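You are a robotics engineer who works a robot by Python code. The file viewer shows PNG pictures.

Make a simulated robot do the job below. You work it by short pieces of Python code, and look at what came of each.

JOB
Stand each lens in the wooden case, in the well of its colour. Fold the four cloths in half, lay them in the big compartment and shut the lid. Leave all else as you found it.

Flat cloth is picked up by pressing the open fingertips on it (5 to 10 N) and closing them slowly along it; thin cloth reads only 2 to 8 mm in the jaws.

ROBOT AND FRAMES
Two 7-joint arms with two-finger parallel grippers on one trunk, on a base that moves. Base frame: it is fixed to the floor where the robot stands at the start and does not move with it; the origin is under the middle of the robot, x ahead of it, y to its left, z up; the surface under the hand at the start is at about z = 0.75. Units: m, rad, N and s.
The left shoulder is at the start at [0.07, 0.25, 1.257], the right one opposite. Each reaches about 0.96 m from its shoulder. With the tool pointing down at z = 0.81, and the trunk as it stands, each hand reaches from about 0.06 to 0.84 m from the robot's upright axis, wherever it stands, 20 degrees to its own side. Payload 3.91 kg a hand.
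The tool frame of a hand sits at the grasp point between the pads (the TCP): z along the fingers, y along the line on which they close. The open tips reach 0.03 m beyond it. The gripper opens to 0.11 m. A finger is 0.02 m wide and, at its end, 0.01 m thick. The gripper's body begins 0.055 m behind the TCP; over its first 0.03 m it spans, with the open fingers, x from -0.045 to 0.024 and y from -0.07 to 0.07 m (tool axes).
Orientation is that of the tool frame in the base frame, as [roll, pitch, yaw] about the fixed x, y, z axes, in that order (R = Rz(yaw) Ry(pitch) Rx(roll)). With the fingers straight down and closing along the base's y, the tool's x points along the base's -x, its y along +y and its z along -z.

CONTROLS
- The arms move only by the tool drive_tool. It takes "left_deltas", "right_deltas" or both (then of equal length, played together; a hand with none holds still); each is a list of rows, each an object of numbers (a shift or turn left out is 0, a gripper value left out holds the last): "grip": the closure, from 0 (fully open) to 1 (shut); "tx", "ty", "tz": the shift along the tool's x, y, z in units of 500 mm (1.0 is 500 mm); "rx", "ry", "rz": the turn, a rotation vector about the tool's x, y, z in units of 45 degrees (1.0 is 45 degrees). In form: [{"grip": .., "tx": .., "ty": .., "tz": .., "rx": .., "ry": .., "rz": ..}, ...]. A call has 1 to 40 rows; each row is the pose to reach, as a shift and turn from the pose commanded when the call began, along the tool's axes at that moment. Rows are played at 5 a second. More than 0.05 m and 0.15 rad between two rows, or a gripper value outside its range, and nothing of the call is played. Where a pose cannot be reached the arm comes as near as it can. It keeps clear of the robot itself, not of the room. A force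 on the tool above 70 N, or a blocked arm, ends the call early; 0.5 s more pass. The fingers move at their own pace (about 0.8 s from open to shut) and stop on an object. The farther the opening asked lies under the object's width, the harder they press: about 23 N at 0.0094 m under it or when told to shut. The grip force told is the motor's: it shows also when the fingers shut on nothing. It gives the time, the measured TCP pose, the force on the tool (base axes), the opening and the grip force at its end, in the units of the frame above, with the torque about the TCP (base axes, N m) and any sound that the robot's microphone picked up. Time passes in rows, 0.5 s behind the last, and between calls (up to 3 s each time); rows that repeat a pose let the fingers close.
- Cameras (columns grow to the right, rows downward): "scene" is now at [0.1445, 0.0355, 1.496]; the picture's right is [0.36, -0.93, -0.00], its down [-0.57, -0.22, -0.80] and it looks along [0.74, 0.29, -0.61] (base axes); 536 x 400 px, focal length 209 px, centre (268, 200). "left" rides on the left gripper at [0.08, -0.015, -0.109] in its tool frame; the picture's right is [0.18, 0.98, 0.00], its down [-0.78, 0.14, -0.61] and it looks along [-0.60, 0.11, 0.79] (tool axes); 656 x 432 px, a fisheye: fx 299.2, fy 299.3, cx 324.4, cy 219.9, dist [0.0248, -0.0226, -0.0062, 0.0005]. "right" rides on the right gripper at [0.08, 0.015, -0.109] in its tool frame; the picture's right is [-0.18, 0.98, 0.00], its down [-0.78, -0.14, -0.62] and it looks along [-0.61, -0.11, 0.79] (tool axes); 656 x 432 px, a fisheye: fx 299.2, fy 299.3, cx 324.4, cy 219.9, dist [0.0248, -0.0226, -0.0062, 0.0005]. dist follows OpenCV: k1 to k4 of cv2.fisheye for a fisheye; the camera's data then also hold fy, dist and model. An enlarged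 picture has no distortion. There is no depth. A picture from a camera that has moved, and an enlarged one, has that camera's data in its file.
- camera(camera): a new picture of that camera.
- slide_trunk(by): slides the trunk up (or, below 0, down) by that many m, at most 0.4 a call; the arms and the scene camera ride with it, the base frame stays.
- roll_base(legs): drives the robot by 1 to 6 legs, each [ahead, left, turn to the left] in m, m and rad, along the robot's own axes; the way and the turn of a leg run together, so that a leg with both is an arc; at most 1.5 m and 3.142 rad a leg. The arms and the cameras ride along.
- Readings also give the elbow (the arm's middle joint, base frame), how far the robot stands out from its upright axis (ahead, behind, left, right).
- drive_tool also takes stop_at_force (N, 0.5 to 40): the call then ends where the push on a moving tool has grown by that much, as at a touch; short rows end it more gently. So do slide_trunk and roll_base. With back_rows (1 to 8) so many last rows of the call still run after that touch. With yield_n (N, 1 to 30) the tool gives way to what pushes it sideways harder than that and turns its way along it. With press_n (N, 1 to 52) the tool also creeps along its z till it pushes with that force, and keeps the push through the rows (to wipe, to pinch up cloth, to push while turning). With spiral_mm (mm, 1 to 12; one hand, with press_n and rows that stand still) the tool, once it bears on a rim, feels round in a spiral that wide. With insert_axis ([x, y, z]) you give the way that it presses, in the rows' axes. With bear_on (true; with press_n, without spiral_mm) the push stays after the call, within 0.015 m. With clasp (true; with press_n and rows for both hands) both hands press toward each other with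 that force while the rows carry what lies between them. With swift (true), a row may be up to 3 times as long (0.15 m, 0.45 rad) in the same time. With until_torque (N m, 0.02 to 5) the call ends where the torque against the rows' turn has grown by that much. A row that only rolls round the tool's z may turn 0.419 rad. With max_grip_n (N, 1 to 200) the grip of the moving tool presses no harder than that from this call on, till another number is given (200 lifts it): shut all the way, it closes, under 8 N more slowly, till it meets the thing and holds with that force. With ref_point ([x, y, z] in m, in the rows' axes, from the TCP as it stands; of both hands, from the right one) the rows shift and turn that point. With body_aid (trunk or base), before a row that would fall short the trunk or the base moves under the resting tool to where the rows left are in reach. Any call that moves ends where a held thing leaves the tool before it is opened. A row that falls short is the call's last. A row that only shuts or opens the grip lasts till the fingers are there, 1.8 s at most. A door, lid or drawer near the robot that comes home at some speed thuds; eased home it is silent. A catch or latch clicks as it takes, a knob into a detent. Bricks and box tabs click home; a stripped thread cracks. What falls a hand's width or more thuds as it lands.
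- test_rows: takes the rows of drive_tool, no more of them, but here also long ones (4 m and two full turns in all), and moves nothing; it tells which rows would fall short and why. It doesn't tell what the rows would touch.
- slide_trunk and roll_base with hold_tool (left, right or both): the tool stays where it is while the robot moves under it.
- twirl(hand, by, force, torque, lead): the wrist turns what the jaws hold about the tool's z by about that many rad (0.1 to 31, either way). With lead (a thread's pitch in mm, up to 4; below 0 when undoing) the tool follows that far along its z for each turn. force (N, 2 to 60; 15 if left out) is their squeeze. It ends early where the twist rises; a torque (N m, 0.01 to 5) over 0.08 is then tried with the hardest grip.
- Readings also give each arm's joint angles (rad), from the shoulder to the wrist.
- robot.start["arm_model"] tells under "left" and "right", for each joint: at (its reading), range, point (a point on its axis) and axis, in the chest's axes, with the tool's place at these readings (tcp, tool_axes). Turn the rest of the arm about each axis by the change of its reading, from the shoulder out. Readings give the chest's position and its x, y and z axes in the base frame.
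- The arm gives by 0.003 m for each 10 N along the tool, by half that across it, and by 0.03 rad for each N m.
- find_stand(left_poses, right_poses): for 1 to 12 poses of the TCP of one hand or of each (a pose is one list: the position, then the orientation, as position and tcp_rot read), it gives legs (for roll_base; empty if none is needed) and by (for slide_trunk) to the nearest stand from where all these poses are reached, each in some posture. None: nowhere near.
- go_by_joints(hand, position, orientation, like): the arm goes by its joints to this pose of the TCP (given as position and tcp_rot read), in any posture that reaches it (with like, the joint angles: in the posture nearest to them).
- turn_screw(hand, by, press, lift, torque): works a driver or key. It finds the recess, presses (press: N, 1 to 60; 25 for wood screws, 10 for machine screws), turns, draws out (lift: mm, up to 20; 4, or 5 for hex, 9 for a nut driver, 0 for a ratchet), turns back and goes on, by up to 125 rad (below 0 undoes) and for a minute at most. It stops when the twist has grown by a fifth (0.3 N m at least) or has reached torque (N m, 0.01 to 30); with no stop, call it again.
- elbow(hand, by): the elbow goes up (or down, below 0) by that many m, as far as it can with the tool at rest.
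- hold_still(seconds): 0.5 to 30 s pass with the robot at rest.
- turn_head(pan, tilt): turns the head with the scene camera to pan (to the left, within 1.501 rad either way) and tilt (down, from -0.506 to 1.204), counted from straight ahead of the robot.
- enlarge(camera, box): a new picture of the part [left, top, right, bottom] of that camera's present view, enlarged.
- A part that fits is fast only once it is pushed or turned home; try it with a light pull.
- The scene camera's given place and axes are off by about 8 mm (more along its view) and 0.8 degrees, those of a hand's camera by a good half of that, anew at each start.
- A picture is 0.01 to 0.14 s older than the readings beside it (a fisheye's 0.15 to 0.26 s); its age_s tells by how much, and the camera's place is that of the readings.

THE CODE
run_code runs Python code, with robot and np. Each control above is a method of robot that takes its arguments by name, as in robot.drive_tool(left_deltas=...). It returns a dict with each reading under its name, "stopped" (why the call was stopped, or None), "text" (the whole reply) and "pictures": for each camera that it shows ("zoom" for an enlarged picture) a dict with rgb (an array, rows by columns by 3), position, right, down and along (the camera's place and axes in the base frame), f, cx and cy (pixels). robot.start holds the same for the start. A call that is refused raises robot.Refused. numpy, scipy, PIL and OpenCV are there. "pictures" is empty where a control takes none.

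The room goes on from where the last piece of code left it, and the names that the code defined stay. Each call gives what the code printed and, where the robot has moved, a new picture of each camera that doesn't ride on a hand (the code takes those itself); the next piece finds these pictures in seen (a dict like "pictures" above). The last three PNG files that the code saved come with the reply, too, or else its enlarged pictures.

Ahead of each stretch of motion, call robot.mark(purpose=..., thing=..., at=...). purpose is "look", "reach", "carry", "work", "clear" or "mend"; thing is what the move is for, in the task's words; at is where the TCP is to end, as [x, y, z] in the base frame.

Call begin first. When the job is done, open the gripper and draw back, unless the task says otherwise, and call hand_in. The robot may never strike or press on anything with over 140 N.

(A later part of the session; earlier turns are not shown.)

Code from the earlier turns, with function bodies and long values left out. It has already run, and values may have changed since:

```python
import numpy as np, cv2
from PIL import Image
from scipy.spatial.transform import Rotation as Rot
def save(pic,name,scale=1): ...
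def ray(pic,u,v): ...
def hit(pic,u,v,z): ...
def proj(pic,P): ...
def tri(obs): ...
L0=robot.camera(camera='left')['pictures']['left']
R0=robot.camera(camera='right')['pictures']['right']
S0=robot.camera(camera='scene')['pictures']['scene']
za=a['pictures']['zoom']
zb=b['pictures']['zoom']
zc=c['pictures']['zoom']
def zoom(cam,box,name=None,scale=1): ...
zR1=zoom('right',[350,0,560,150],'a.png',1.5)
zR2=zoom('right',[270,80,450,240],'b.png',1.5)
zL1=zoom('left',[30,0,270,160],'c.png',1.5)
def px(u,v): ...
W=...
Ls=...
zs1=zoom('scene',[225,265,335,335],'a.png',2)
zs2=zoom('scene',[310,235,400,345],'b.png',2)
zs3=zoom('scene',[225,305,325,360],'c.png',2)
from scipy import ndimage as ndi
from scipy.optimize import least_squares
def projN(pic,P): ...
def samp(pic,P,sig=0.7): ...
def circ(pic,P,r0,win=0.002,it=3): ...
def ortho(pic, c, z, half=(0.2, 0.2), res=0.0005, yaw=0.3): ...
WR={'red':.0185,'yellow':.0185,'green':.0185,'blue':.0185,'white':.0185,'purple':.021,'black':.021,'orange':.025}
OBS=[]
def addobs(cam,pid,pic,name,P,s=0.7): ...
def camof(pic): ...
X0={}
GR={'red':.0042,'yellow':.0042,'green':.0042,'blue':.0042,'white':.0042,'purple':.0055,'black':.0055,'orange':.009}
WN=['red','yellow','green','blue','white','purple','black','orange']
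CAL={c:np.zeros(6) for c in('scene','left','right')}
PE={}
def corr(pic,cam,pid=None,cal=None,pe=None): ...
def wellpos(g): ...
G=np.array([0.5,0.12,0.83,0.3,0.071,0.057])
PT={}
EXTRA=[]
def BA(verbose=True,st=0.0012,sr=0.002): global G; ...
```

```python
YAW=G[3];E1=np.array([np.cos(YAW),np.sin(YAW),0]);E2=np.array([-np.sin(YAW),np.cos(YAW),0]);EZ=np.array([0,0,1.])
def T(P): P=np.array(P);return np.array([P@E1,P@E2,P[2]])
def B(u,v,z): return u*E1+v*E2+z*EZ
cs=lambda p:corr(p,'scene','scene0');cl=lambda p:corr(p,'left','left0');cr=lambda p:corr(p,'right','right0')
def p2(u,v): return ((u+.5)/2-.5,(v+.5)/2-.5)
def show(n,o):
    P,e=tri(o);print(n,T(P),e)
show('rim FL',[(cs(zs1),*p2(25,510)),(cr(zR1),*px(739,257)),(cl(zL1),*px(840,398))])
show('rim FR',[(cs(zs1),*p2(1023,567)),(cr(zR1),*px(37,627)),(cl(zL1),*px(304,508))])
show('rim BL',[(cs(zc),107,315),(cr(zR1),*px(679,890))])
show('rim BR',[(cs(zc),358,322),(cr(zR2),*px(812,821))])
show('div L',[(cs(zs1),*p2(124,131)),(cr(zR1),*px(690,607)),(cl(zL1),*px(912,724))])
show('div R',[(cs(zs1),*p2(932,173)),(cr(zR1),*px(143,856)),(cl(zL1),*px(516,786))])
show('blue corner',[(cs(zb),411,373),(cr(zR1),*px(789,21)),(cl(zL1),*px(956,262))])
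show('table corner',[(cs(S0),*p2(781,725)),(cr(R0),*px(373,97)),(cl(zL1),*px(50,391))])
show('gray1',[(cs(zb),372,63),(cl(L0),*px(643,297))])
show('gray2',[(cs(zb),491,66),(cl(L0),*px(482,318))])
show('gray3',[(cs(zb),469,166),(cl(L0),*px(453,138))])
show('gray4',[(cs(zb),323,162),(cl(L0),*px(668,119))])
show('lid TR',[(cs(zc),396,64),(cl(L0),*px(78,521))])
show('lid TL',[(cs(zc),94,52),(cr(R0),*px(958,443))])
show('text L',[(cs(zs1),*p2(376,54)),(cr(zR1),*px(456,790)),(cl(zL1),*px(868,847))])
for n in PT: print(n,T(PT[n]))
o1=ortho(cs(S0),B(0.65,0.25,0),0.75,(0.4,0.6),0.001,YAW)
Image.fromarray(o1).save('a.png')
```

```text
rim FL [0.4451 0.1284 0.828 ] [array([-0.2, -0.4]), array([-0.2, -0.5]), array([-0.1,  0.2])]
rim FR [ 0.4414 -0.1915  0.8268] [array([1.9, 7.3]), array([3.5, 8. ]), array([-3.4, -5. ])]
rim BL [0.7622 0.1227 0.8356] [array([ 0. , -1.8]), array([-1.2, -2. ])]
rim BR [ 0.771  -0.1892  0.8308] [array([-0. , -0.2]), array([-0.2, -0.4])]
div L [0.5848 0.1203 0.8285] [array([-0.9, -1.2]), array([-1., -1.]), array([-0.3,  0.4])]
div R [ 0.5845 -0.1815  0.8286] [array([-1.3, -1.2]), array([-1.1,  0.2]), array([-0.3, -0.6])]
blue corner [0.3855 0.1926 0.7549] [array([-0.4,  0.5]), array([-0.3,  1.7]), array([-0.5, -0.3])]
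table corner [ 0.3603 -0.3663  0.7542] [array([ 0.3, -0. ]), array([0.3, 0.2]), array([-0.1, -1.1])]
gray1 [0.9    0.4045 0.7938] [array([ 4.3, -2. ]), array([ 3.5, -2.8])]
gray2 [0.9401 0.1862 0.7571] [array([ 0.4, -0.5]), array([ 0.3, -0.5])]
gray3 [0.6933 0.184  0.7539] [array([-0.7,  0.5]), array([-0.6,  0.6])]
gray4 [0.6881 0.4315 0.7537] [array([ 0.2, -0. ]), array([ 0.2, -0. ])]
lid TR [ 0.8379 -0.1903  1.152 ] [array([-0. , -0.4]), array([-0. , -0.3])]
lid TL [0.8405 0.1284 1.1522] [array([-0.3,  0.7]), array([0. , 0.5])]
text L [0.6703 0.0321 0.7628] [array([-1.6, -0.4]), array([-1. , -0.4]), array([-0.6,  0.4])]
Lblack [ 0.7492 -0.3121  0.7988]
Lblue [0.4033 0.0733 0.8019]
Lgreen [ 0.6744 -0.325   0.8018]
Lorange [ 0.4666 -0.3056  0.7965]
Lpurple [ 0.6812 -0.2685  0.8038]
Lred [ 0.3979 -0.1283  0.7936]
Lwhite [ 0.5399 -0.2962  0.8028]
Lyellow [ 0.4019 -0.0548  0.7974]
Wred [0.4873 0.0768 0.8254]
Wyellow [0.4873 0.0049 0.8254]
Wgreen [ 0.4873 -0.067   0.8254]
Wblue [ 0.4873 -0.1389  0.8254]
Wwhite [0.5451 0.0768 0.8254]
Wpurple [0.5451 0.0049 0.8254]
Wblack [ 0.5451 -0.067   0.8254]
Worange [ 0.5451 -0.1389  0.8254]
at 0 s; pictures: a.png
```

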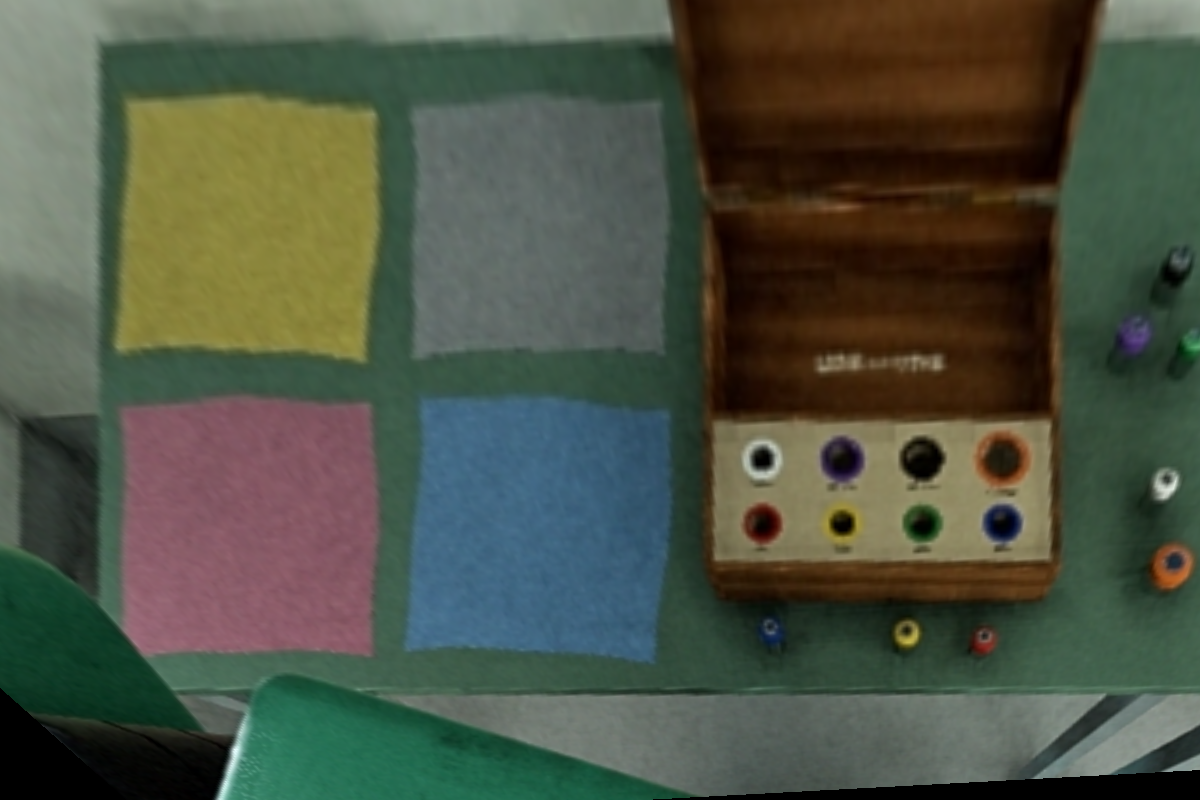

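```python
zb1=zoom('right',[410,0,440,25],None)
zo=zoom('right',[395,85,440,130],None)
zw=zoom('right',[285,80,350,150],None)
zg=zoom('right',[335,170,395,230],None)
def drawc(im,pic,P,r,col,sc):
    an=np.linspace(0,2*np.pi,36,endpoint=False)
    for q in projN(pic,np.array(P)+r*np.stack([np.cos(an),np.sin(an),0*an],-1)):
        cv2.circle(im,(int(round((q[0]+.5)*sc-.5)),int(round((q[1]+.5)*sc-.5))),1,col,-1)
def up(pic,sc): return cv2.resize(np.asarray(pic['rgb']).astype(np.uint8),None,fx=sc,fy=sc,interpolation=cv2.INTER_CUBIC)
def gam(im,g=0.6): return (255*(im/255.)**g).astype(np.uint8)
im=gam(up(zo,1.4))
for dz,c in((0,(255,0,0)),(0.02,(0,255,0)),(0.025,(0,255,255)),(0.03,(255,255,0))): drawc(im,cr(zo),PT['Worange']-dz*EZ,0.0183,c,1.4)
Image.fromarray(im).save('a.png')
im=gam(up(zg,1.4))
for n,r in(('green',.01),('purple',.0125),('black',.0125)):
    P=PT['L'+n].copy();drawc(im,cr(zg),P-0.003*EZ,r,(255,0,0),1.4);P[2]=0.753;drawc(im,cr(zg),P,r,(255,255,0),1.4)
Image.fromarray(im).save('b.png')
im=gam(up(zL1,2))
for n,r in(('red',.01),('yellow',.01),('blue',.01),('orange',.017),('white',.01)):
    P=PT['L'+n].copy();drawc(im,cl(zL1),P-0.003*EZ,r,(255,0,0),2);P[2]=0.753;drawc(im,cl(zL1),P,r,(255,255,0),2)
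Image.fromarray(im[320:1050,250:1100]).save('c.png')
```

```text
at 0 s; pictures: a.png, b.png, c.png
```

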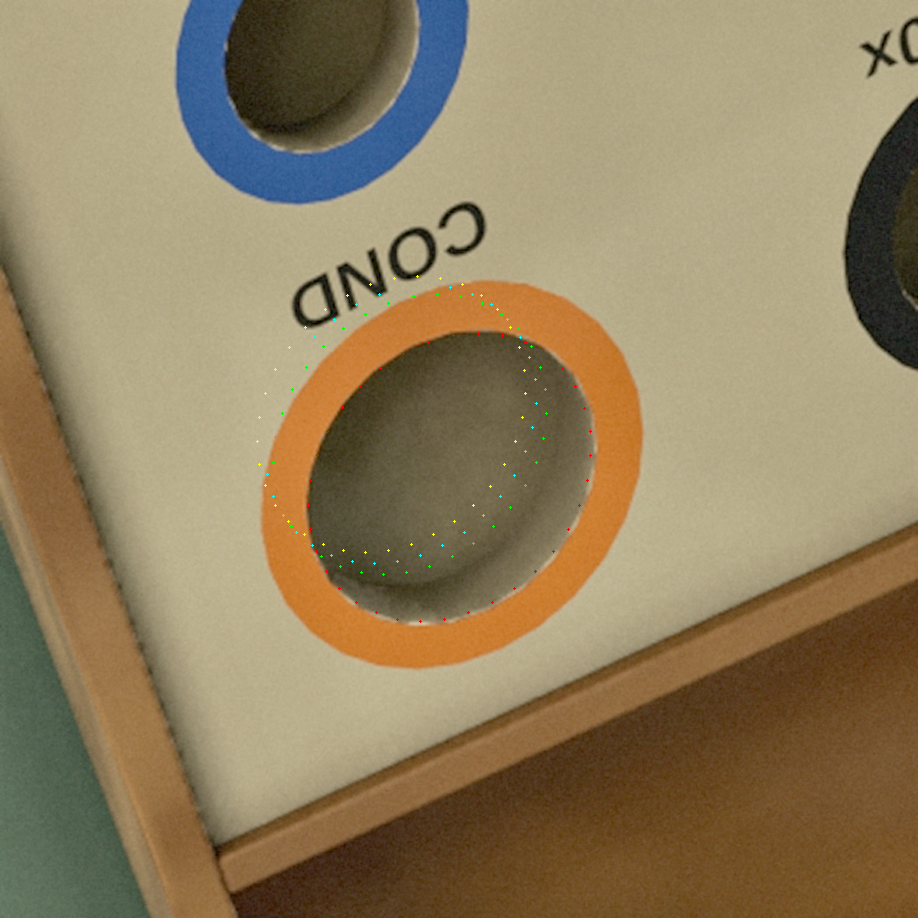

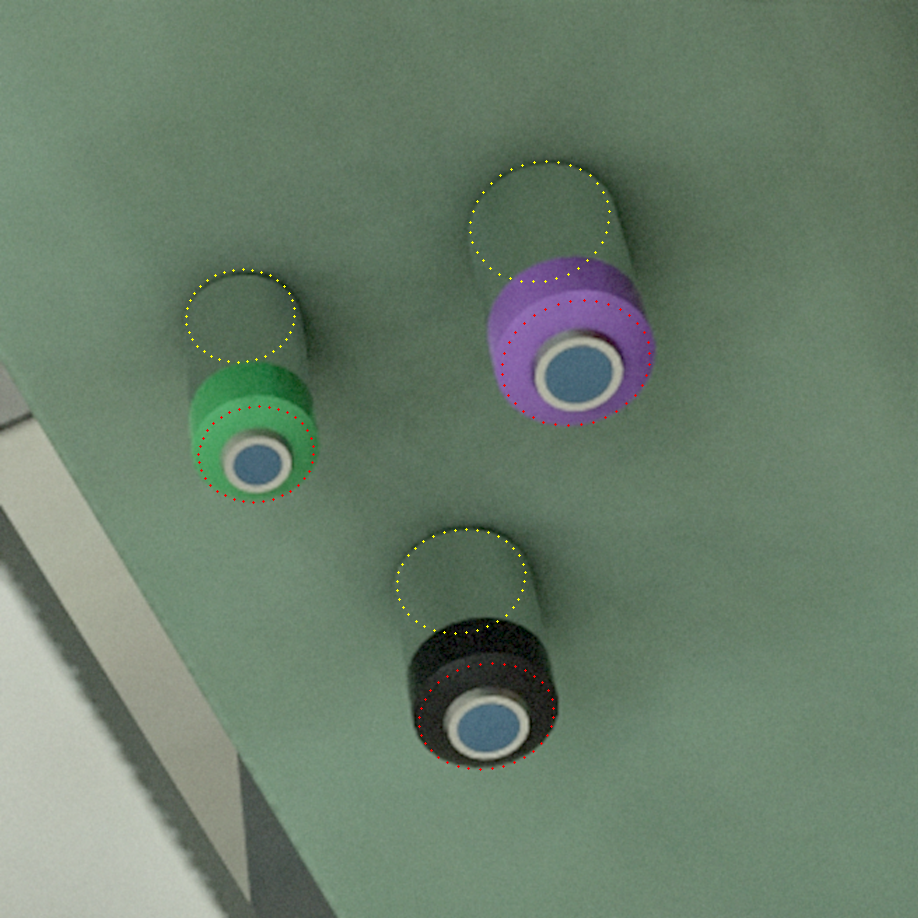

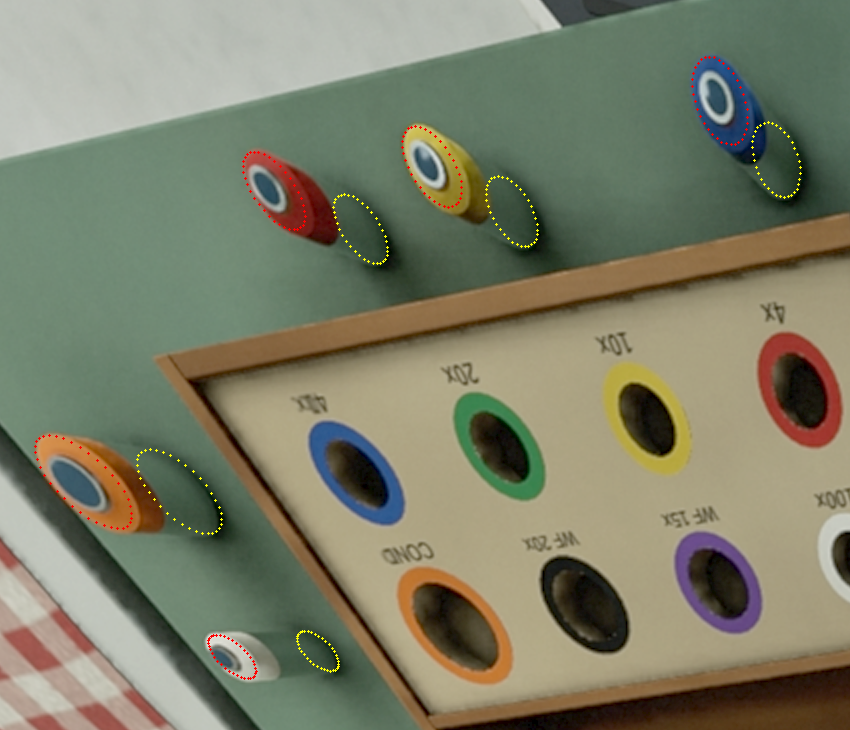

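```python
ST=dict(robot.start)
def upd(r):
    for k_,v in r.items():
        if k_ not in('pictures',): ST[k_]=v
    return r
def pose(h): return np.array(ST[h+'_position'],float),Rot.from_euler('xyz',ST[h+'_tcp_rot'])
def Rdown(yaw): return Rot.from_euler('z',yaw)*Rot.from_matrix(np.diag([-1.,1,-1]))
def gval(gap): return float(np.clip(1-gap/0.11,0,1))
def mkrows(h,seq,base=None):
    p0,R0_=base or pose(h);rows=[]
    for p,R,g in seq:
        d=R0_.inv().apply(np.array(p)-p0)/0.5;rv=(R0_.inv()*R).as_rotvec()/(np.pi/4)
        row=dict(tx=d[0],ty=d[1],tz=d[2],rx=rv[0],ry=rv[1],rz=rv[2])
        if g is not None: row['grip']=g
        rows.append({k_:float(v) for k_,v in row.items()})
    return rows
def chaikin(P,rad):
    P=[np.array(p,float) for p in P];out=[P[0]]
    for i in range(1,len(P)-1):
        a,b,c=P[i-1],P[i],P[i+1];r=rad[i-1] if hasattr(rad,'__len__') else rad
        r1=min(r,np.linalg.norm(b-a)*(0.5 if i>1 else 0.95));r2=min(r,np.linalg.norm(c-b)*(0.5 if i<len(P)-2 else 0.95))
        s=b+(a-b)/max(np.linalg.norm(a-b),1e-9)*r1;e=b+(c-b)/max(np.linalg.norm(c-b),1e-9)*r2
        for t in np.linspace(0,1,12): out.append((1-t)**2*s+2*t*(1-t)*b+t*t*e)
    out.append(P[-1]);return np.array(out)
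def prof(n,ramp=0.3):
    t=(np.arange(n)+0.5)/n;v=np.minimum(1,np.minimum(t,1-t)/ramp+0.15);s=np.cumsum(v);return s/s[-1]
def path(h,pts,R=None,grip=None,step=0.04,rad=0.04,n=None,start=None,rs=(0,1),gs=0.0,ramp=0.3):
    p0,Ra=start or pose(h);R=Ra if R is None else R
    C=chaikin([p0]+list(pts),rad);L=np.r_[0,np.cumsum(np.linalg.norm(np.diff(C,axis=0),axis=1))]
    rv=(R*Ra.inv()).as_rotvec();ang=np.linalg.norm(rv)
    if n is None:
        n=1
        while True:
            m=np.diff(np.r_[0,prof(n,ramp)]).max()
            if m*L[-1]<=step and m*ang/(rs[1]-rs[0])<=0.135: break
            n+=1
    seq=[]
    for s in prof(n,ramp):
        p=np.array([np.interp(s*L[-1],L,C[:,i]) for i in range(3)])
        a=np.clip((s-rs[0])/(rs[1]-rs[0]),0,1)
        seq.append((p,Rot.from_rotvec(rv*a)*Ra,grip if s>=gs else None))
    return seq
def rep(r,hs=('left','right')):
    print('t',r['time_s'],'stopped',r['stopped'])
    for h in hs: print(h,'T',T(r[h+'_position']),'rot',np.array(r[h+'_tcp_rot']),'F',r[h+'_wrist_force'],'gap',r[h+'_finger_gap'],r[h+'_finger_force'],'elb',T(r[h+'_elbow']))
    for l in r['text'].split('\n'):
        if not any(l.startswith(x) for x in('time_s','left_','right_','trunk','robot x','stands','chest','head')): print('  |',l)
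def go(h,seq,**kw):
    r=upd(robot.drive_tool(**{h+'_deltas':mkrows(h,seq)},**kw));rep(r,(h,));return r
def mark(purpose,thing,at): robot.mark(purpose=purpose,thing=thing,at=[float(x) for x in at])
RT=Rdown(YAW)
for n in WN:
    P=PT['L'+n].copy();P[2]=0.807;Q=PT['W'+n].copy();Q[2]=0.865
    r=robot.test_rows(right_deltas=mkrows('right',[(P+0.1*EZ,RT,None),(P,RT,None),(P+0.13*EZ,RT,None),(Q+0.07*EZ,RT,None),(Q,RT,None)]))
    print(n,r['text'])
```

```text
red every row is in reach
yellow every row is in reach
green every row is in reach
blue every row is in reach
white every row is in reach
purple every row is in reach
black right hand would fall short: row 1, 2, 3 (row 1: joint 7 at its end (1 is at the shoulder); short by 0.01 m and 0.0 rad; another posture of the arm reaches the last pose; with body_aid the robot looks for a place from which the rows are in reach)
orange every row is in reach
at 0 s; pictures: scene
```

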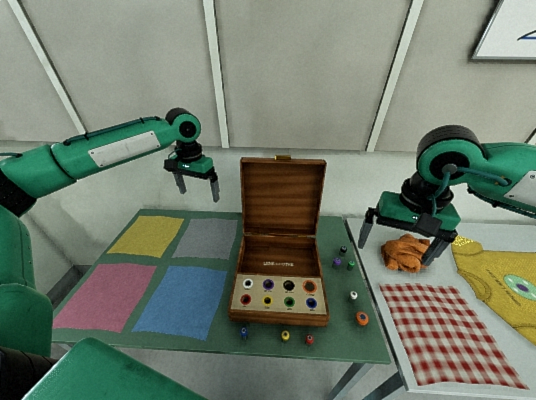

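```python
for yw in (0.15,0.0,-0.3):
  for n in ['black','purple','green']:
    P=PT['L'+n].copy();P[2]=0.807;Q=PT['W'+n].copy();Q[2]=0.865;R_=Rdown(yw)
    r=robot.test_rows(right_deltas=mkrows('right',[(P+0.1*EZ,R_,None),(P,R_,None),(P+0.13*EZ,R_,None),(Q+0.07*EZ,RT,None),(Q,RT,None)]))
    print(yw,n,r['text'])
```

```text
0.15 black right hand would fall short: row 1, 2, 3 (row 1: joint 7 at its end (1 is at the shoulder); short by 0.003 m and 0.0 rad; another posture of the arm reaches the last pose; with body_aid the robot looks for a place from which the rows are in reach)
0.15 purple every row is in reach
0.15 green every row is in reach
0.0 black right hand would fall short: row 1, 2, 3 (row 1: the arm is stretched; short by 0.003 m and 0.0 rad; another posture of the arm reaches the last pose; with body_aid the robot looks for a place from which the rows are in reach)
0.0 purple every row is in reach
0.0 green every row is in reach
-0.3 black right hand would fall short: row 1, 2, 3 (row 1: the arm is stretched; short by 0.003 m and 0.0 rad; another posture of the arm reaches the last pose; with body_aid the robot looks for a place from which the rows are in reach)
-0.3 purple every row is in reach
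-0.3 green every row is in reach
at 0 s; pictures: scene
```

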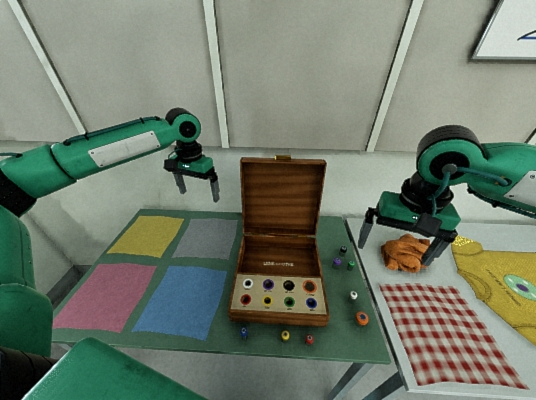

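```python
print('room corner',T(hit(cs(S0),77,268,0.1)),T(hit(cs(S0),45,298,0.1)))
mark('reach','lenses',B(0.55,-0.12,1.184))
r=upd(robot.roll_base(legs=[[0.06,0,0.3036]]));rep(r);print(r['robot x, y, heading'],r['head pan, tilt'],r['stands out'])
```

```text
room corner [1.0252 1.4995 0.1   ] [0.787 1.533 0.1  ]
t 2.0 stopped None
left T [0.6156 0.4035 1.1508] rot [-3.129  0.    -2.84 ] F [-0.1, -0.4, 0.2] gap 0.11 0.0 elb [0.3023 0.6002 1.2838]
right T [ 0.5458 -0.1233  1.1845] rot [-3.136 -0.002 -2.834] F [0.0, -0.1, 0.0] gap 0.11 0.0 elb [ 0.4536 -0.4818  1.3331]
[0.0583, 0.0067, 0.309] [0.367, 0.648] [0.61, 0.29, 0.68, 0.54]
at 2 s; pictures: scene
```

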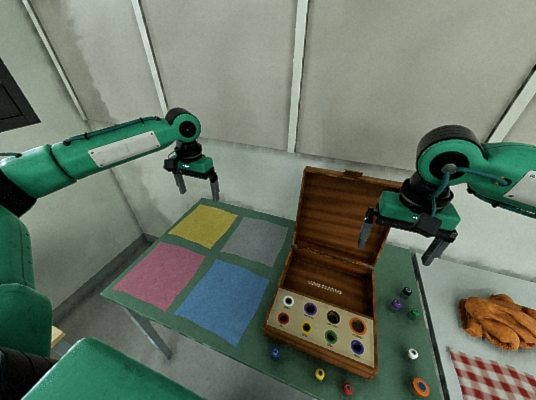

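```python
def zoom_pts(cam,raw,pts,pad=10):
    uv=projN(corr(raw,cam),np.array(pts));H,Wd=raw['rgb'].shape[:2]
    lo=uv.min(0)-pad;hi=uv.max(0)+pad
    box=[int(max(0,lo[0])),int(max(0,lo[1])),int(min(Wd,hi[0])),int(min(H,hi[1]))]
    if box[2]-box[0]<8 or box[3]-box[1]<8: return None
    return zoom(cam,box)
RW={n:(.0174 if n in('red','yellow','green','blue','white') else .0198 if n!='orange' else .0243) for n in WN}
RL={n:(.0041 if n in('red','yellow','green','blue','white') else .0056 if n!='orange' else .0084) for n in WN}
def csearch(pic,P,r,rng=0.006):
    an=np.linspace(0,2*np.pi,36,endpoint=False);D=np.stack([np.cos(an),np.sin(an),0*an],-1)
    g=np.arange(-rng,rng+1e-9,0.0004);O=np.stack(list(np.meshgrid(g,g))+[np.zeros((len(g),len(g)))],-1).reshape(-1,3)
    A=samp(pic,np.array(P)+O[:,None]+D[None]*(r-0.0006),1.0);Bq=samp(pic,np.array(P)+O[:,None]+D[None]*(r+0.0006),1.0)
    d=np.linalg.norm((A-Bq).mean(1),axis=-1)*0.5+np.median(np.linalg.norm(A-Bq,axis=-1),axis=1)
    return np.array(P)+O[d.argmax()]
def observe(cam,pid,names,rng=0.005,add=True,tile=None,pts=None):
    raw=robot.camera(camera=cam)['pictures'][cam];tiles=[];out={}
    for n in names:
        P0=(pts or PT)[n];r0=(RW if n[0]=='W' else RL)[n[1:]]
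        uv=projN(corr(raw,cam),P0);H,Wd=raw['rgb'].shape[:2]
        if not(-15<uv[0]<Wd+15 and -15<uv[1]<H+15): print(n,'out');continue
        m=r0+0.008
        z=zoom_pts(cam,raw,[P0+[a_,b_,0] for a_ in(-m,m) for b_ in(-m,m)],6)
        if z is None: continue
        zc_=corr(z,cam,pid)
        P=csearch(zc_,P0,r0,rng);P,r,e=circ(zc_,P,r0,0.0009)
        ok=e<0.00016 and abs(r/r0-1)<0.09
        print(n,'d',(T(P)-T(P0))[:2]*1000,'r',round(r/r0,3),'e',round(e*1000,3),ok)
        out[n]=P
        if ok and add:
            u,v=projN(zc_,P);dist=np.linalg.norm(P-z['position'])
            q=P-z['position'];depth=q@z['along']
            OBS.append((cam,pid,z,n,u,v,max(0.5,0.0002*z['f']/depth)))
        im=gam(np.asarray(z['rgb']).astype(np.uint8),0.7).copy();drawc(im,zc_,P,r,(255,0,255),1)
        tiles.append(cv2.resize(im,(300,300),interpolation=cv2.INTER_AREA))
    if tile and tiles:
        while len(tiles)%4: tiles.append(np.zeros((300,300,3),np.uint8))
        Image.fromarray(np.vstack([np.hstack(tiles[i:i+4]) for i in range(0,len(tiles),4)])).save(tile)
    return raw,out
alln=['W'+n for n in WN]+['L'+n for n in WN]
raw,_=observe('scene','scene1',alln,tile='a.png')
rawR,_=observe('right','right1',alln,tile='b.png')
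rawL,_=observe('left','left1',alln,tile='c.png')
```

```text
Wred d [-0.0034 -0.387 ] r 1.02 e 0.028 True
Wyellow d [ 0.0915 -0.1486] r 1.018 e 0.033 True
Wgreen d [ 0.245  -0.1667] r 1.018 e 0.035 True
Wblue d [ 0.4236 -0.2287] r 1.019 e 0.031 True
Wwhite d [ 0.0408 -0.2957] r 1.02 e 0.044 True
Wpurple d [ 0.1237 -0.2836] r 1.021 e 0.033 True
Wblack d [ 0.2118 -0.0058] r 1.018 e 0.023 True
Worange d [ 0.4262 -0.0694] r 1.016 e 0.041 True
Lred d [ 0.1822 -0.4356] r 1.05 e 0.021 True
Lyellow d [ 0.1112 -0.4214] r 1.045 e 0.017 True
Lgreen d [ 0.7112 -0.261 ] r 1.053 e 0.041 True
Lblue d [-0.0539 -0.4883] r 1.049 e 0.019 True
Lwhite d [ 0.9199 -1.0343] r 1.056 e 0.031 True
Lpurple d [ 0.6054 -0.2606] r 1.045 e 0.048 True
Lblack d [ 0.5722 -0.4668] r 1.048 e 0.048 True
Lorange d [ 0.4426 -0.8882] r 1.026 e 0.031 True
Wred d [-0.1359 -1.5334] r 1.017 e 0.031 True
Wyellow d [-0.1124 -1.4181] r 1.017 e 0.039 True
Wgreen d [-0.0765 -1.2265] r 1.016 e 0.028 True
Wblue d [-0.0769 -1.0388] r 1.014 e 0.028 True
Wwhite d [-0.0752 -1.4067] r 1.02 e 0.03 True
Wpurple d [-0.1018 -1.372 ] r 1.019 e 0.031 True
Wblack d [-0.1291 -1.238 ] r 1.017 e 0.032 True
Worange d [-0.161  -1.0329] r 1.012 e 0.04 True
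Lyellow out
Lgreen d [ 0.0068 -0.7019] r 1.044 e 0.018 True
Lblue out
Lwhite d [-0.0696 -1.0092] r 1.046 e 0.025 True
Lpurple d [-0.1412 -1.0005] r 1.038 e 0.022 True
Lblack d [-0.4916 -1.204 ] r 1.039 e 0.028 True
Lorange d [ 0.2475 -0.5616] r 1.017 e 0.03 True
Wred d [-0.8263 -1.6519] r 1.031 e 0.066 True
Wyellow d [-0.7467 -2.3123] r 1.02 e 0.051 True
Wgreen d [-0.7779 -2.7334] r 1.029 e 0.078 True
Wblue d [-0.7902 -3.3547] r 1.027 e 0.104 True
Wwhite d [-0.4353 -1.8846] r 1.025 e 0.034 True
Wpurple d [-0.5269 -2.3619] r 1.026 e 0.069 True
Wblack d [-0.5206 -2.9685] r 1.023 e 0.068 True
Worange d [-0.4893 -3.5114] r 1.029 e 0.127 True
Lred out
Lyellow out
Lgreen d [ 0.9306 -5.7296] r 1.214 e 0.179 False
Lblue out
Lwhite d [-1.7562 -0.9181] r 0.238 e 0.0 False
Lpurple d [ 1.0023 -5.5108] r 1.025 e 0.17 False
Lblack d [-1.4746 -5.3619] r 1.129 e 0.179 False
Lorange d [2.9726 1.555 ] r 0.238 e 0.0 False
at 2 s; pictures: a.png, b.png, c.png
```

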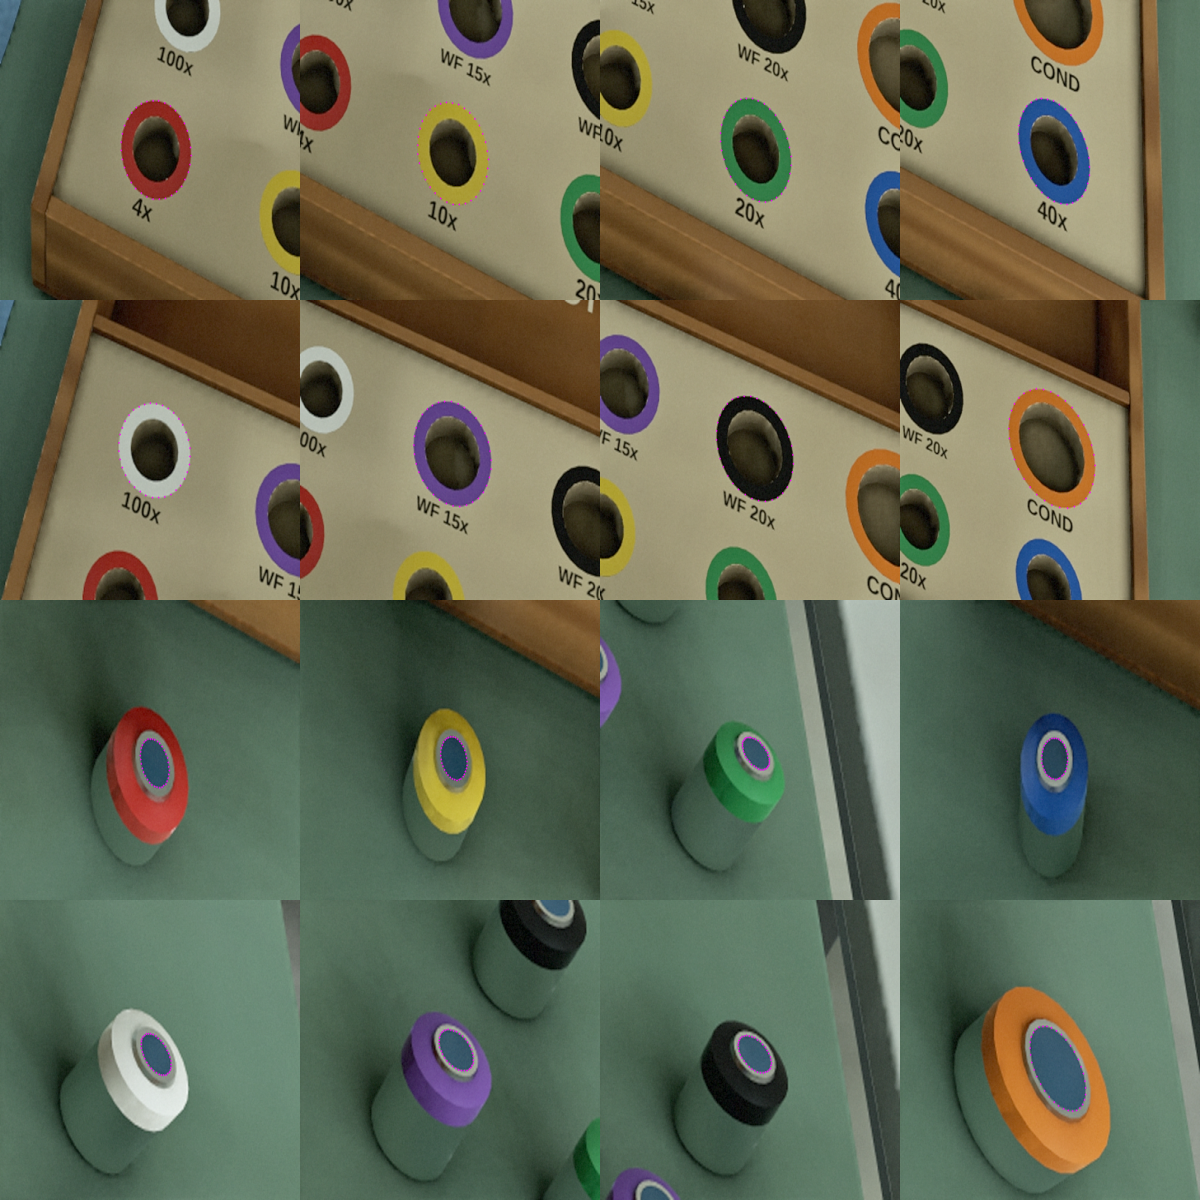

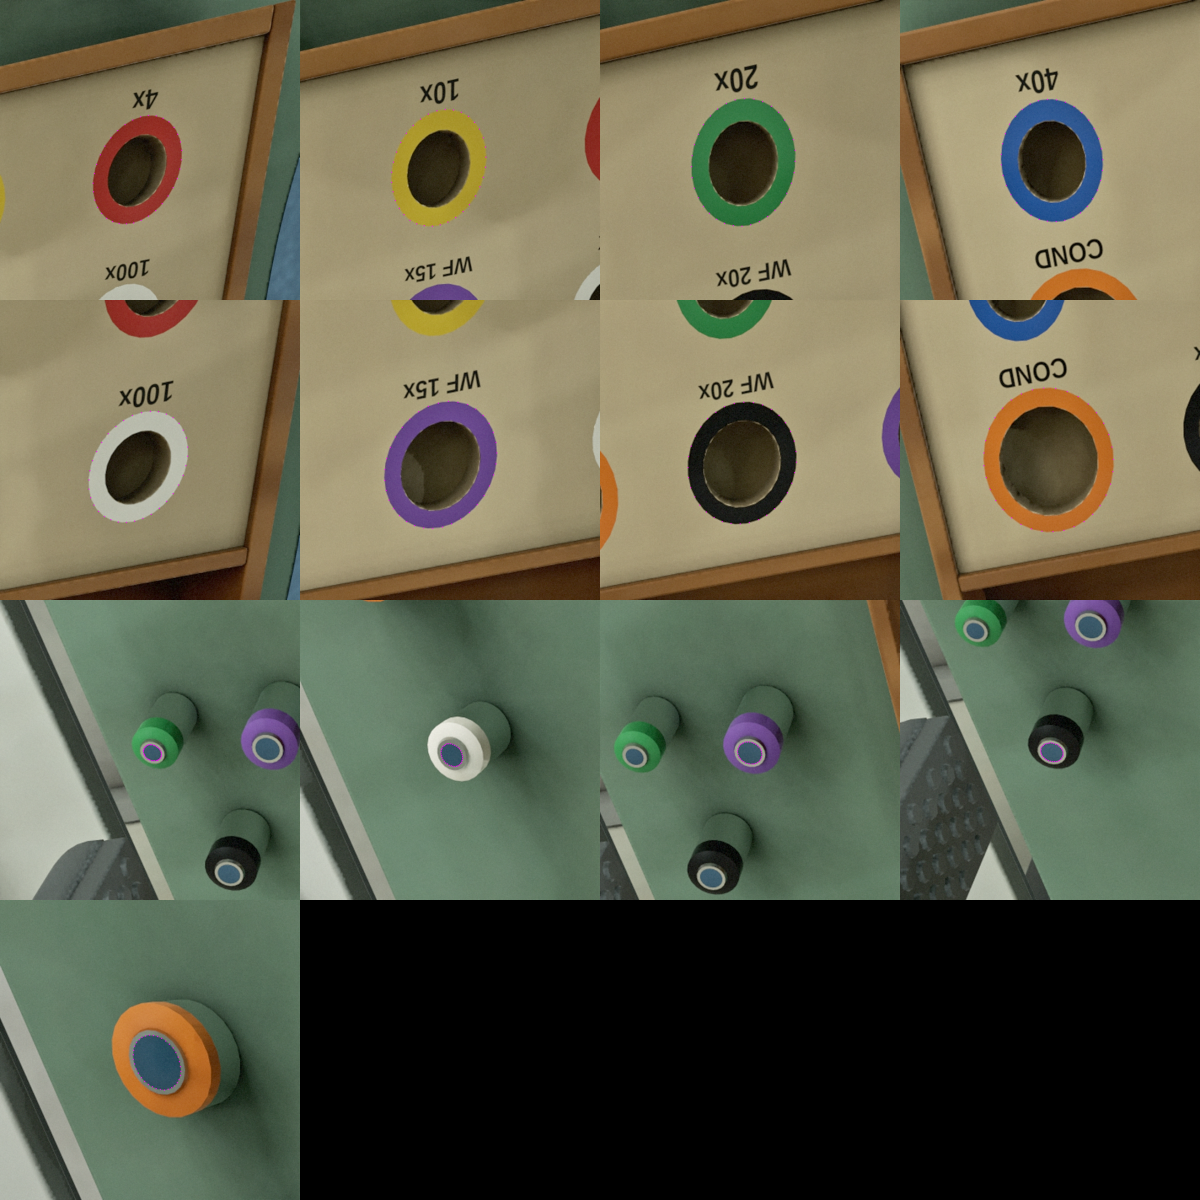

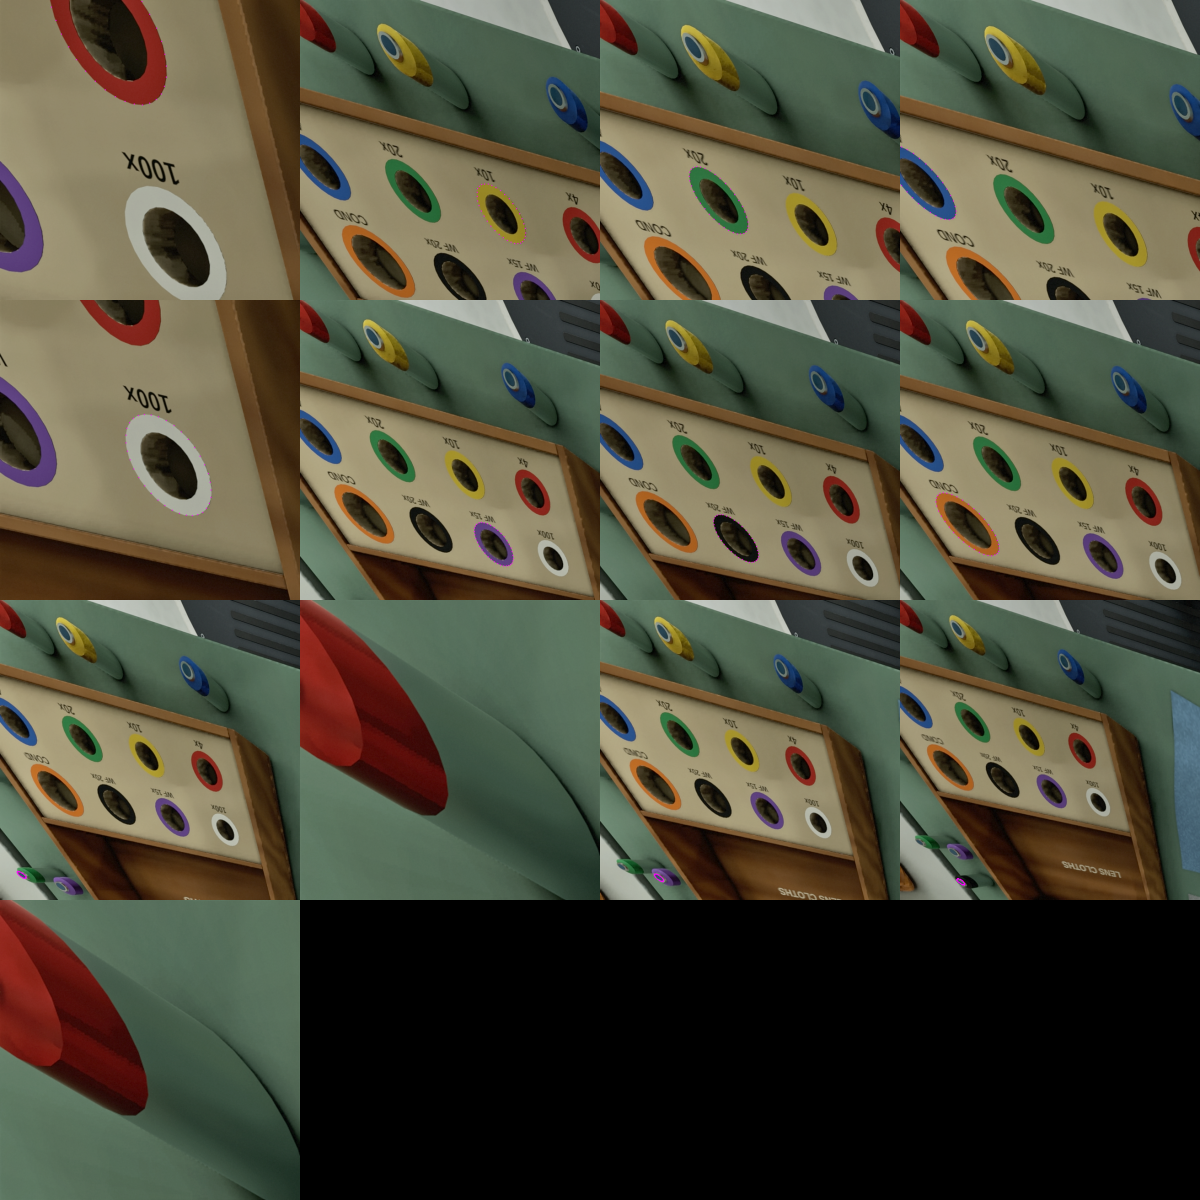

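```python
for n in WN: RW[n]*=1.018; RL[n]*=1.04
BA()
P=PT['Lorange'].copy();P[2]=0.85
mark('reach','orange lens',P)
r=go('right',path('right',[P+0.12*EZ,P],RT,gval(0.06),rad=0.1))
raw,o=observe('right','r_or',alln,tile='b.png');save(raw,'a.png',1.5)
```

```text
cost 15.611789509794722 G [0.5018 0.1238 0.8243 0.304  0.0719 0.0579]
scene [ 0.0006 -0.0012 -0.012   0.0014  0.0132  0.0004]
left [-0.0021 -0.0013  0.0072 -0.0017  0.0138  0.0057]
right [ 0.0019  0.0012 -0.0039  0.0055  0.0033 -0.0005]
left0 [-0.0002 -0.0002  0.0002  0.0004 -0.0003  0.0005]
left1 [ 0.0003 -0.     -0.0006  0.001   0.0007 -0.0001]
right0 [-0.0002 -0.0003  0.0003  0.     -0.      0.0002]
right1 [0.     0.0006 0.     0.0002 0.0007 0.0001]
scene0 [ 0.0001 -0.      0.0002 -0.0009 -0.     -0.0002]
scene1 [-0.0002 -0.0001 -0.0001  0.0006  0.     -0.0004]
Lblack [ 0.8083 -0.0751  0.7984]
Lblue [0.3627 0.1896 0.8011]
Lgreen [ 0.7418 -0.1098  0.7998]
Lorange [ 0.537  -0.1538  0.7946]
Lpurple [ 0.7312 -0.0538  0.8023]
Lred [ 0.4178 -0.0045  0.7924]
Lwhite [ 0.6043 -0.1228  0.8016]
Lyellow [0.3997 0.0669 0.7964]
Wred [0.4419 0.2181 0.8243]
Wyellow [0.4634 0.1495 0.8243]
Wgreen [0.4849 0.0808 0.8243]
Wblue [0.5065 0.0122 0.8243]
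Wwhite [0.4972 0.2354 0.8243]
Wpurple [0.5187 0.1668 0.8243]
Wblack [0.5402 0.0982 0.8243]
Worange [0.5618 0.0295 0.8243]
t 5.6 stopped None
right T [ 0.4666 -0.3077  0.8506] rot [-3.142  0.003 -2.834] F [-0.1, 0.0, -0.1] gap 0.0594 0.1 elb [ 0.3097 -0.6104  1.1912]
  | right joints allow a turn about the tool's z of: [5.061, -1.047]
Wred out
Wyellow d [10.5653  0.2319] r 0.525 e 0.002 False
Wgreen d [2.1774 3.8766] r 1.021 e 0.111 True
Wblue d [2.2822 3.0133] r 1.021 e 0.053 True
Wwhite d [  9.815  -13.7535] r 0.123 e 0.001 False
Wpurple d [2.8949 4.5186] r 1.018 e 0.299 False
Wblack d [3.0426 3.8465] r 1.021 e 0.079 True
Worange d [2.9315 2.7779] r 1.017 e 0.063 True
Lred d [0.8961 3.0151] r 1.024 e 0.02 True
Lyellow d [1.06   4.0949] r 1.037 e 0.036 True
Lgreen d [-7.3141 -4.0977] r 1.135 e 0.405 False
Lblue out
Lwhite d [2.8077 0.8965] r 1.034 e 0.021 True
Lpurple d [-3.3497 -2.8358] r 0.949 e 0.42 False
Lblack d [ 0.4001 -5.2238] r 1.06 e 0.563 False
Lorange d [1.4718 0.6408] r 0.995 e 0.026 True
at 6 s; pictures: scene, b.png, a.png
```

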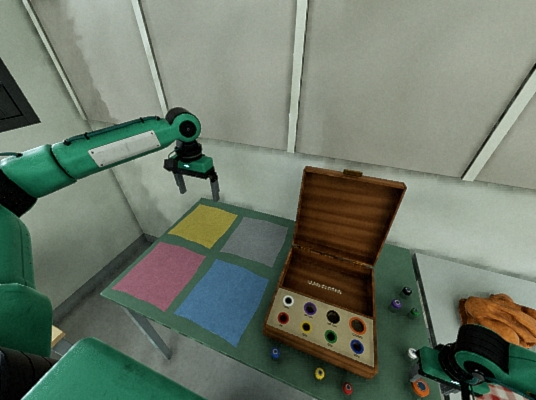

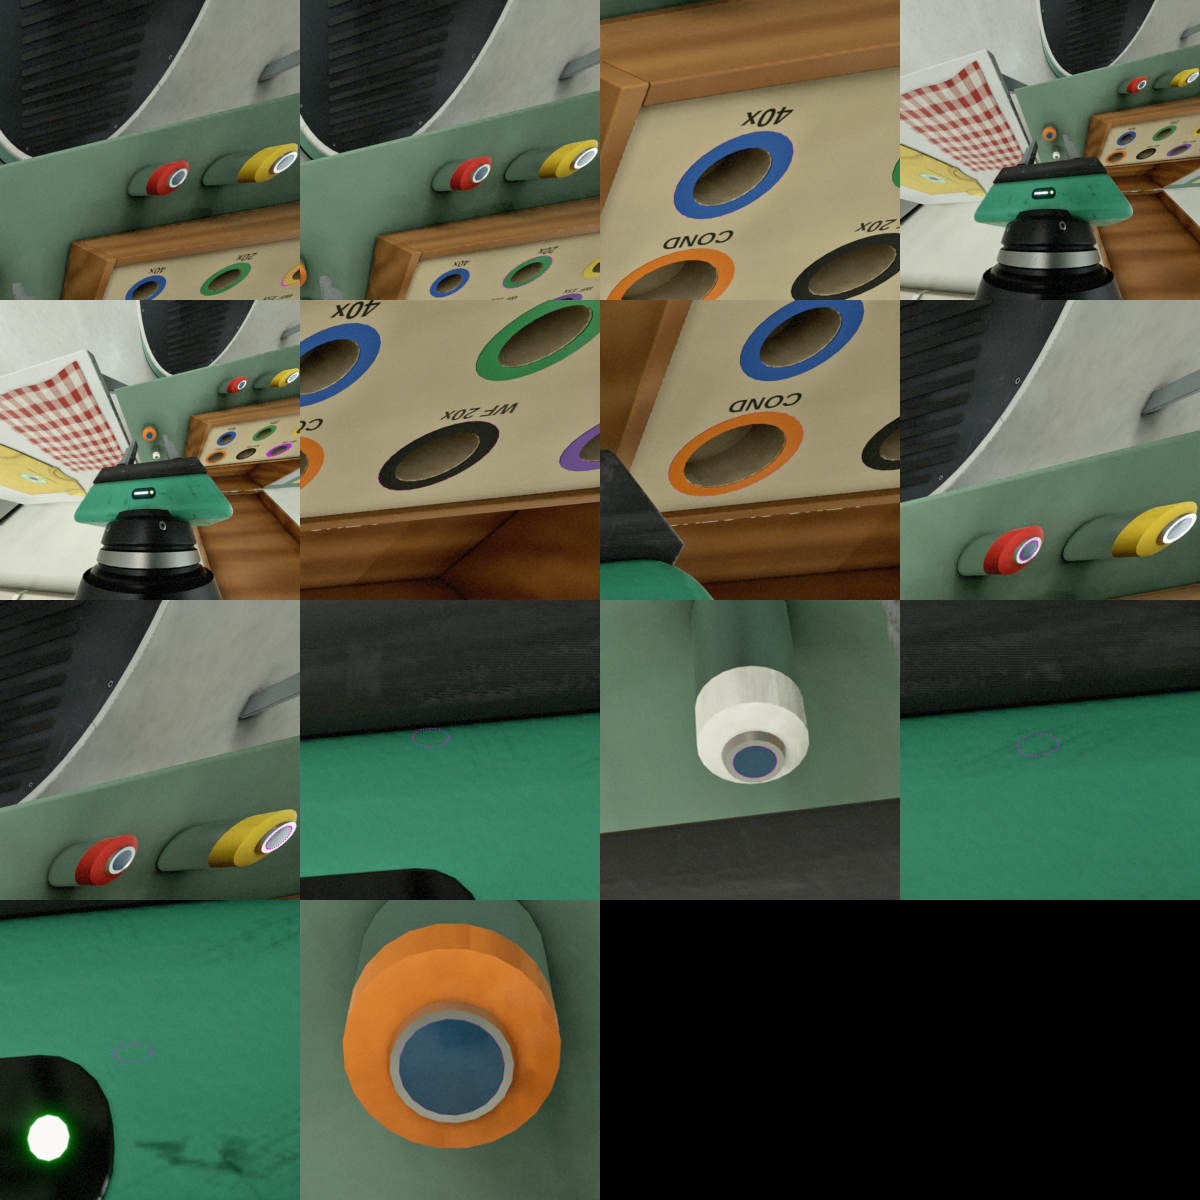

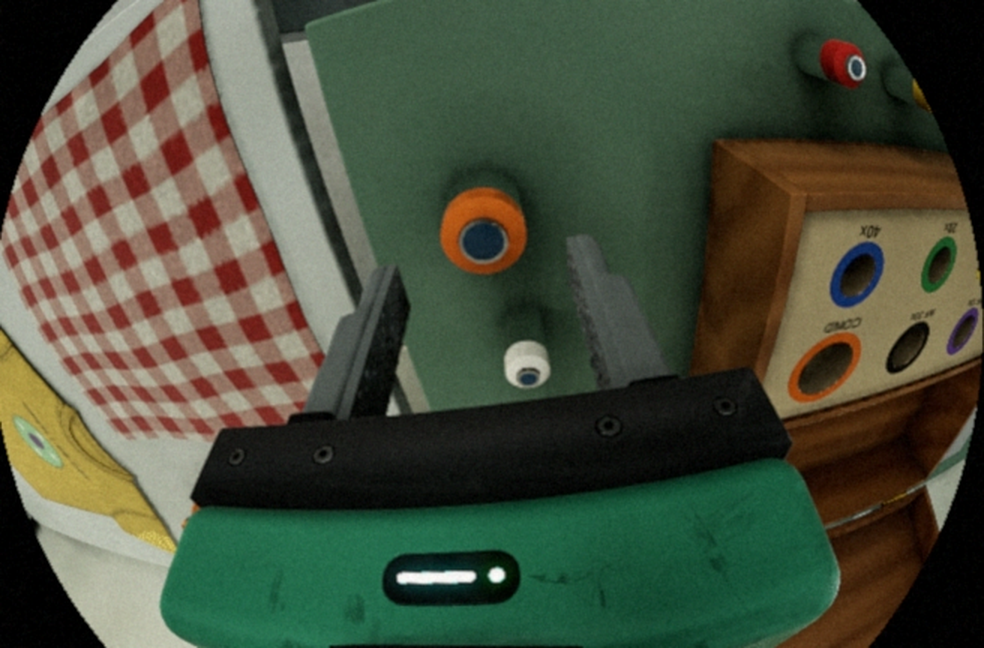

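```python
BA()
p,R_=pose('right');g=ST['right_finger_gap']
zf=zoom('right',[240,140,430,280])
zfc=corr(zf,'right')
im=gam(up(zf,1.6),0.55).copy()
for sy in(-1,1):
  for x in(-.01,0,.01):
    for z in (0.03,0.02,0.01,0,-0.02):
      q=projN(zfc,p+R_.apply([x,sy*g/2,z]));cv2.circle(im,(int((q[0]+.5)*1.6),int((q[1]+.5)*1.6)),2,(255,0,0) if z==0.03 else (255,255,0),-1)
Image.fromarray(im).save('a.png')
```

```text
cost 16.56271390342146 G [0.5009 0.1243 0.8269 0.3041 0.0716 0.0577]
scene [ 0.0002 -0.0011 -0.0113  0.0018  0.0131  0.0002]
left [-0.0028 -0.0016  0.006  -0.0015  0.0139  0.0056]
right [ 0.0026  0.0007 -0.0047  0.0049  0.0038 -0.0006]
left0 [-0.0002 -0.      0.0002  0.0004 -0.0002  0.0005]
left1 [ 0.0004 -0.0003 -0.0006  0.001   0.0007 -0.    ]
r_or [-0.0001 -0.0001 -0.0003 -0.0001 -0.0003  0.0006]
right0 [-0.0001 -0.0001  0.0004  0.0003  0.     -0.0001]
right1 [ 0.0001  0.0006  0.0002  0.0001  0.0008 -0.0002]
scene0 [ 0.0001  0.0001  0.0002 -0.0008 -0.0001 -0.0001]
scene1 [-0.0002 -0.0002 -0.0001  0.0005 -0.     -0.0004]
Lblack [ 0.806  -0.0737  0.8013]
Lblue [0.3623 0.1897 0.8038]
Lgreen [ 0.7399 -0.1083  0.8027]
Lorange [ 0.536  -0.1521  0.7973]
Lpurple [ 0.7292 -0.0525  0.8051]
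Lred [ 0.4173 -0.0035  0.7953]
Lwhite [ 0.6028 -0.1212  0.8047]
Lyellow [0.3992 0.0675 0.7993]
Wred [0.4412 0.2181 0.8269]
Wyellow [0.4627 0.1498 0.8269]
Wgreen [0.4841 0.0814 0.8269]
Wblue [0.5056 0.0131 0.8269]
Wwhite [0.4963 0.2354 0.8269]
Wpurple [0.5177 0.1671 0.8269]
Wblack [0.5392 0.0987 0.8269]
Worange [0.5606 0.0304 0.8269]
at 6 s; pictures: a.png
```

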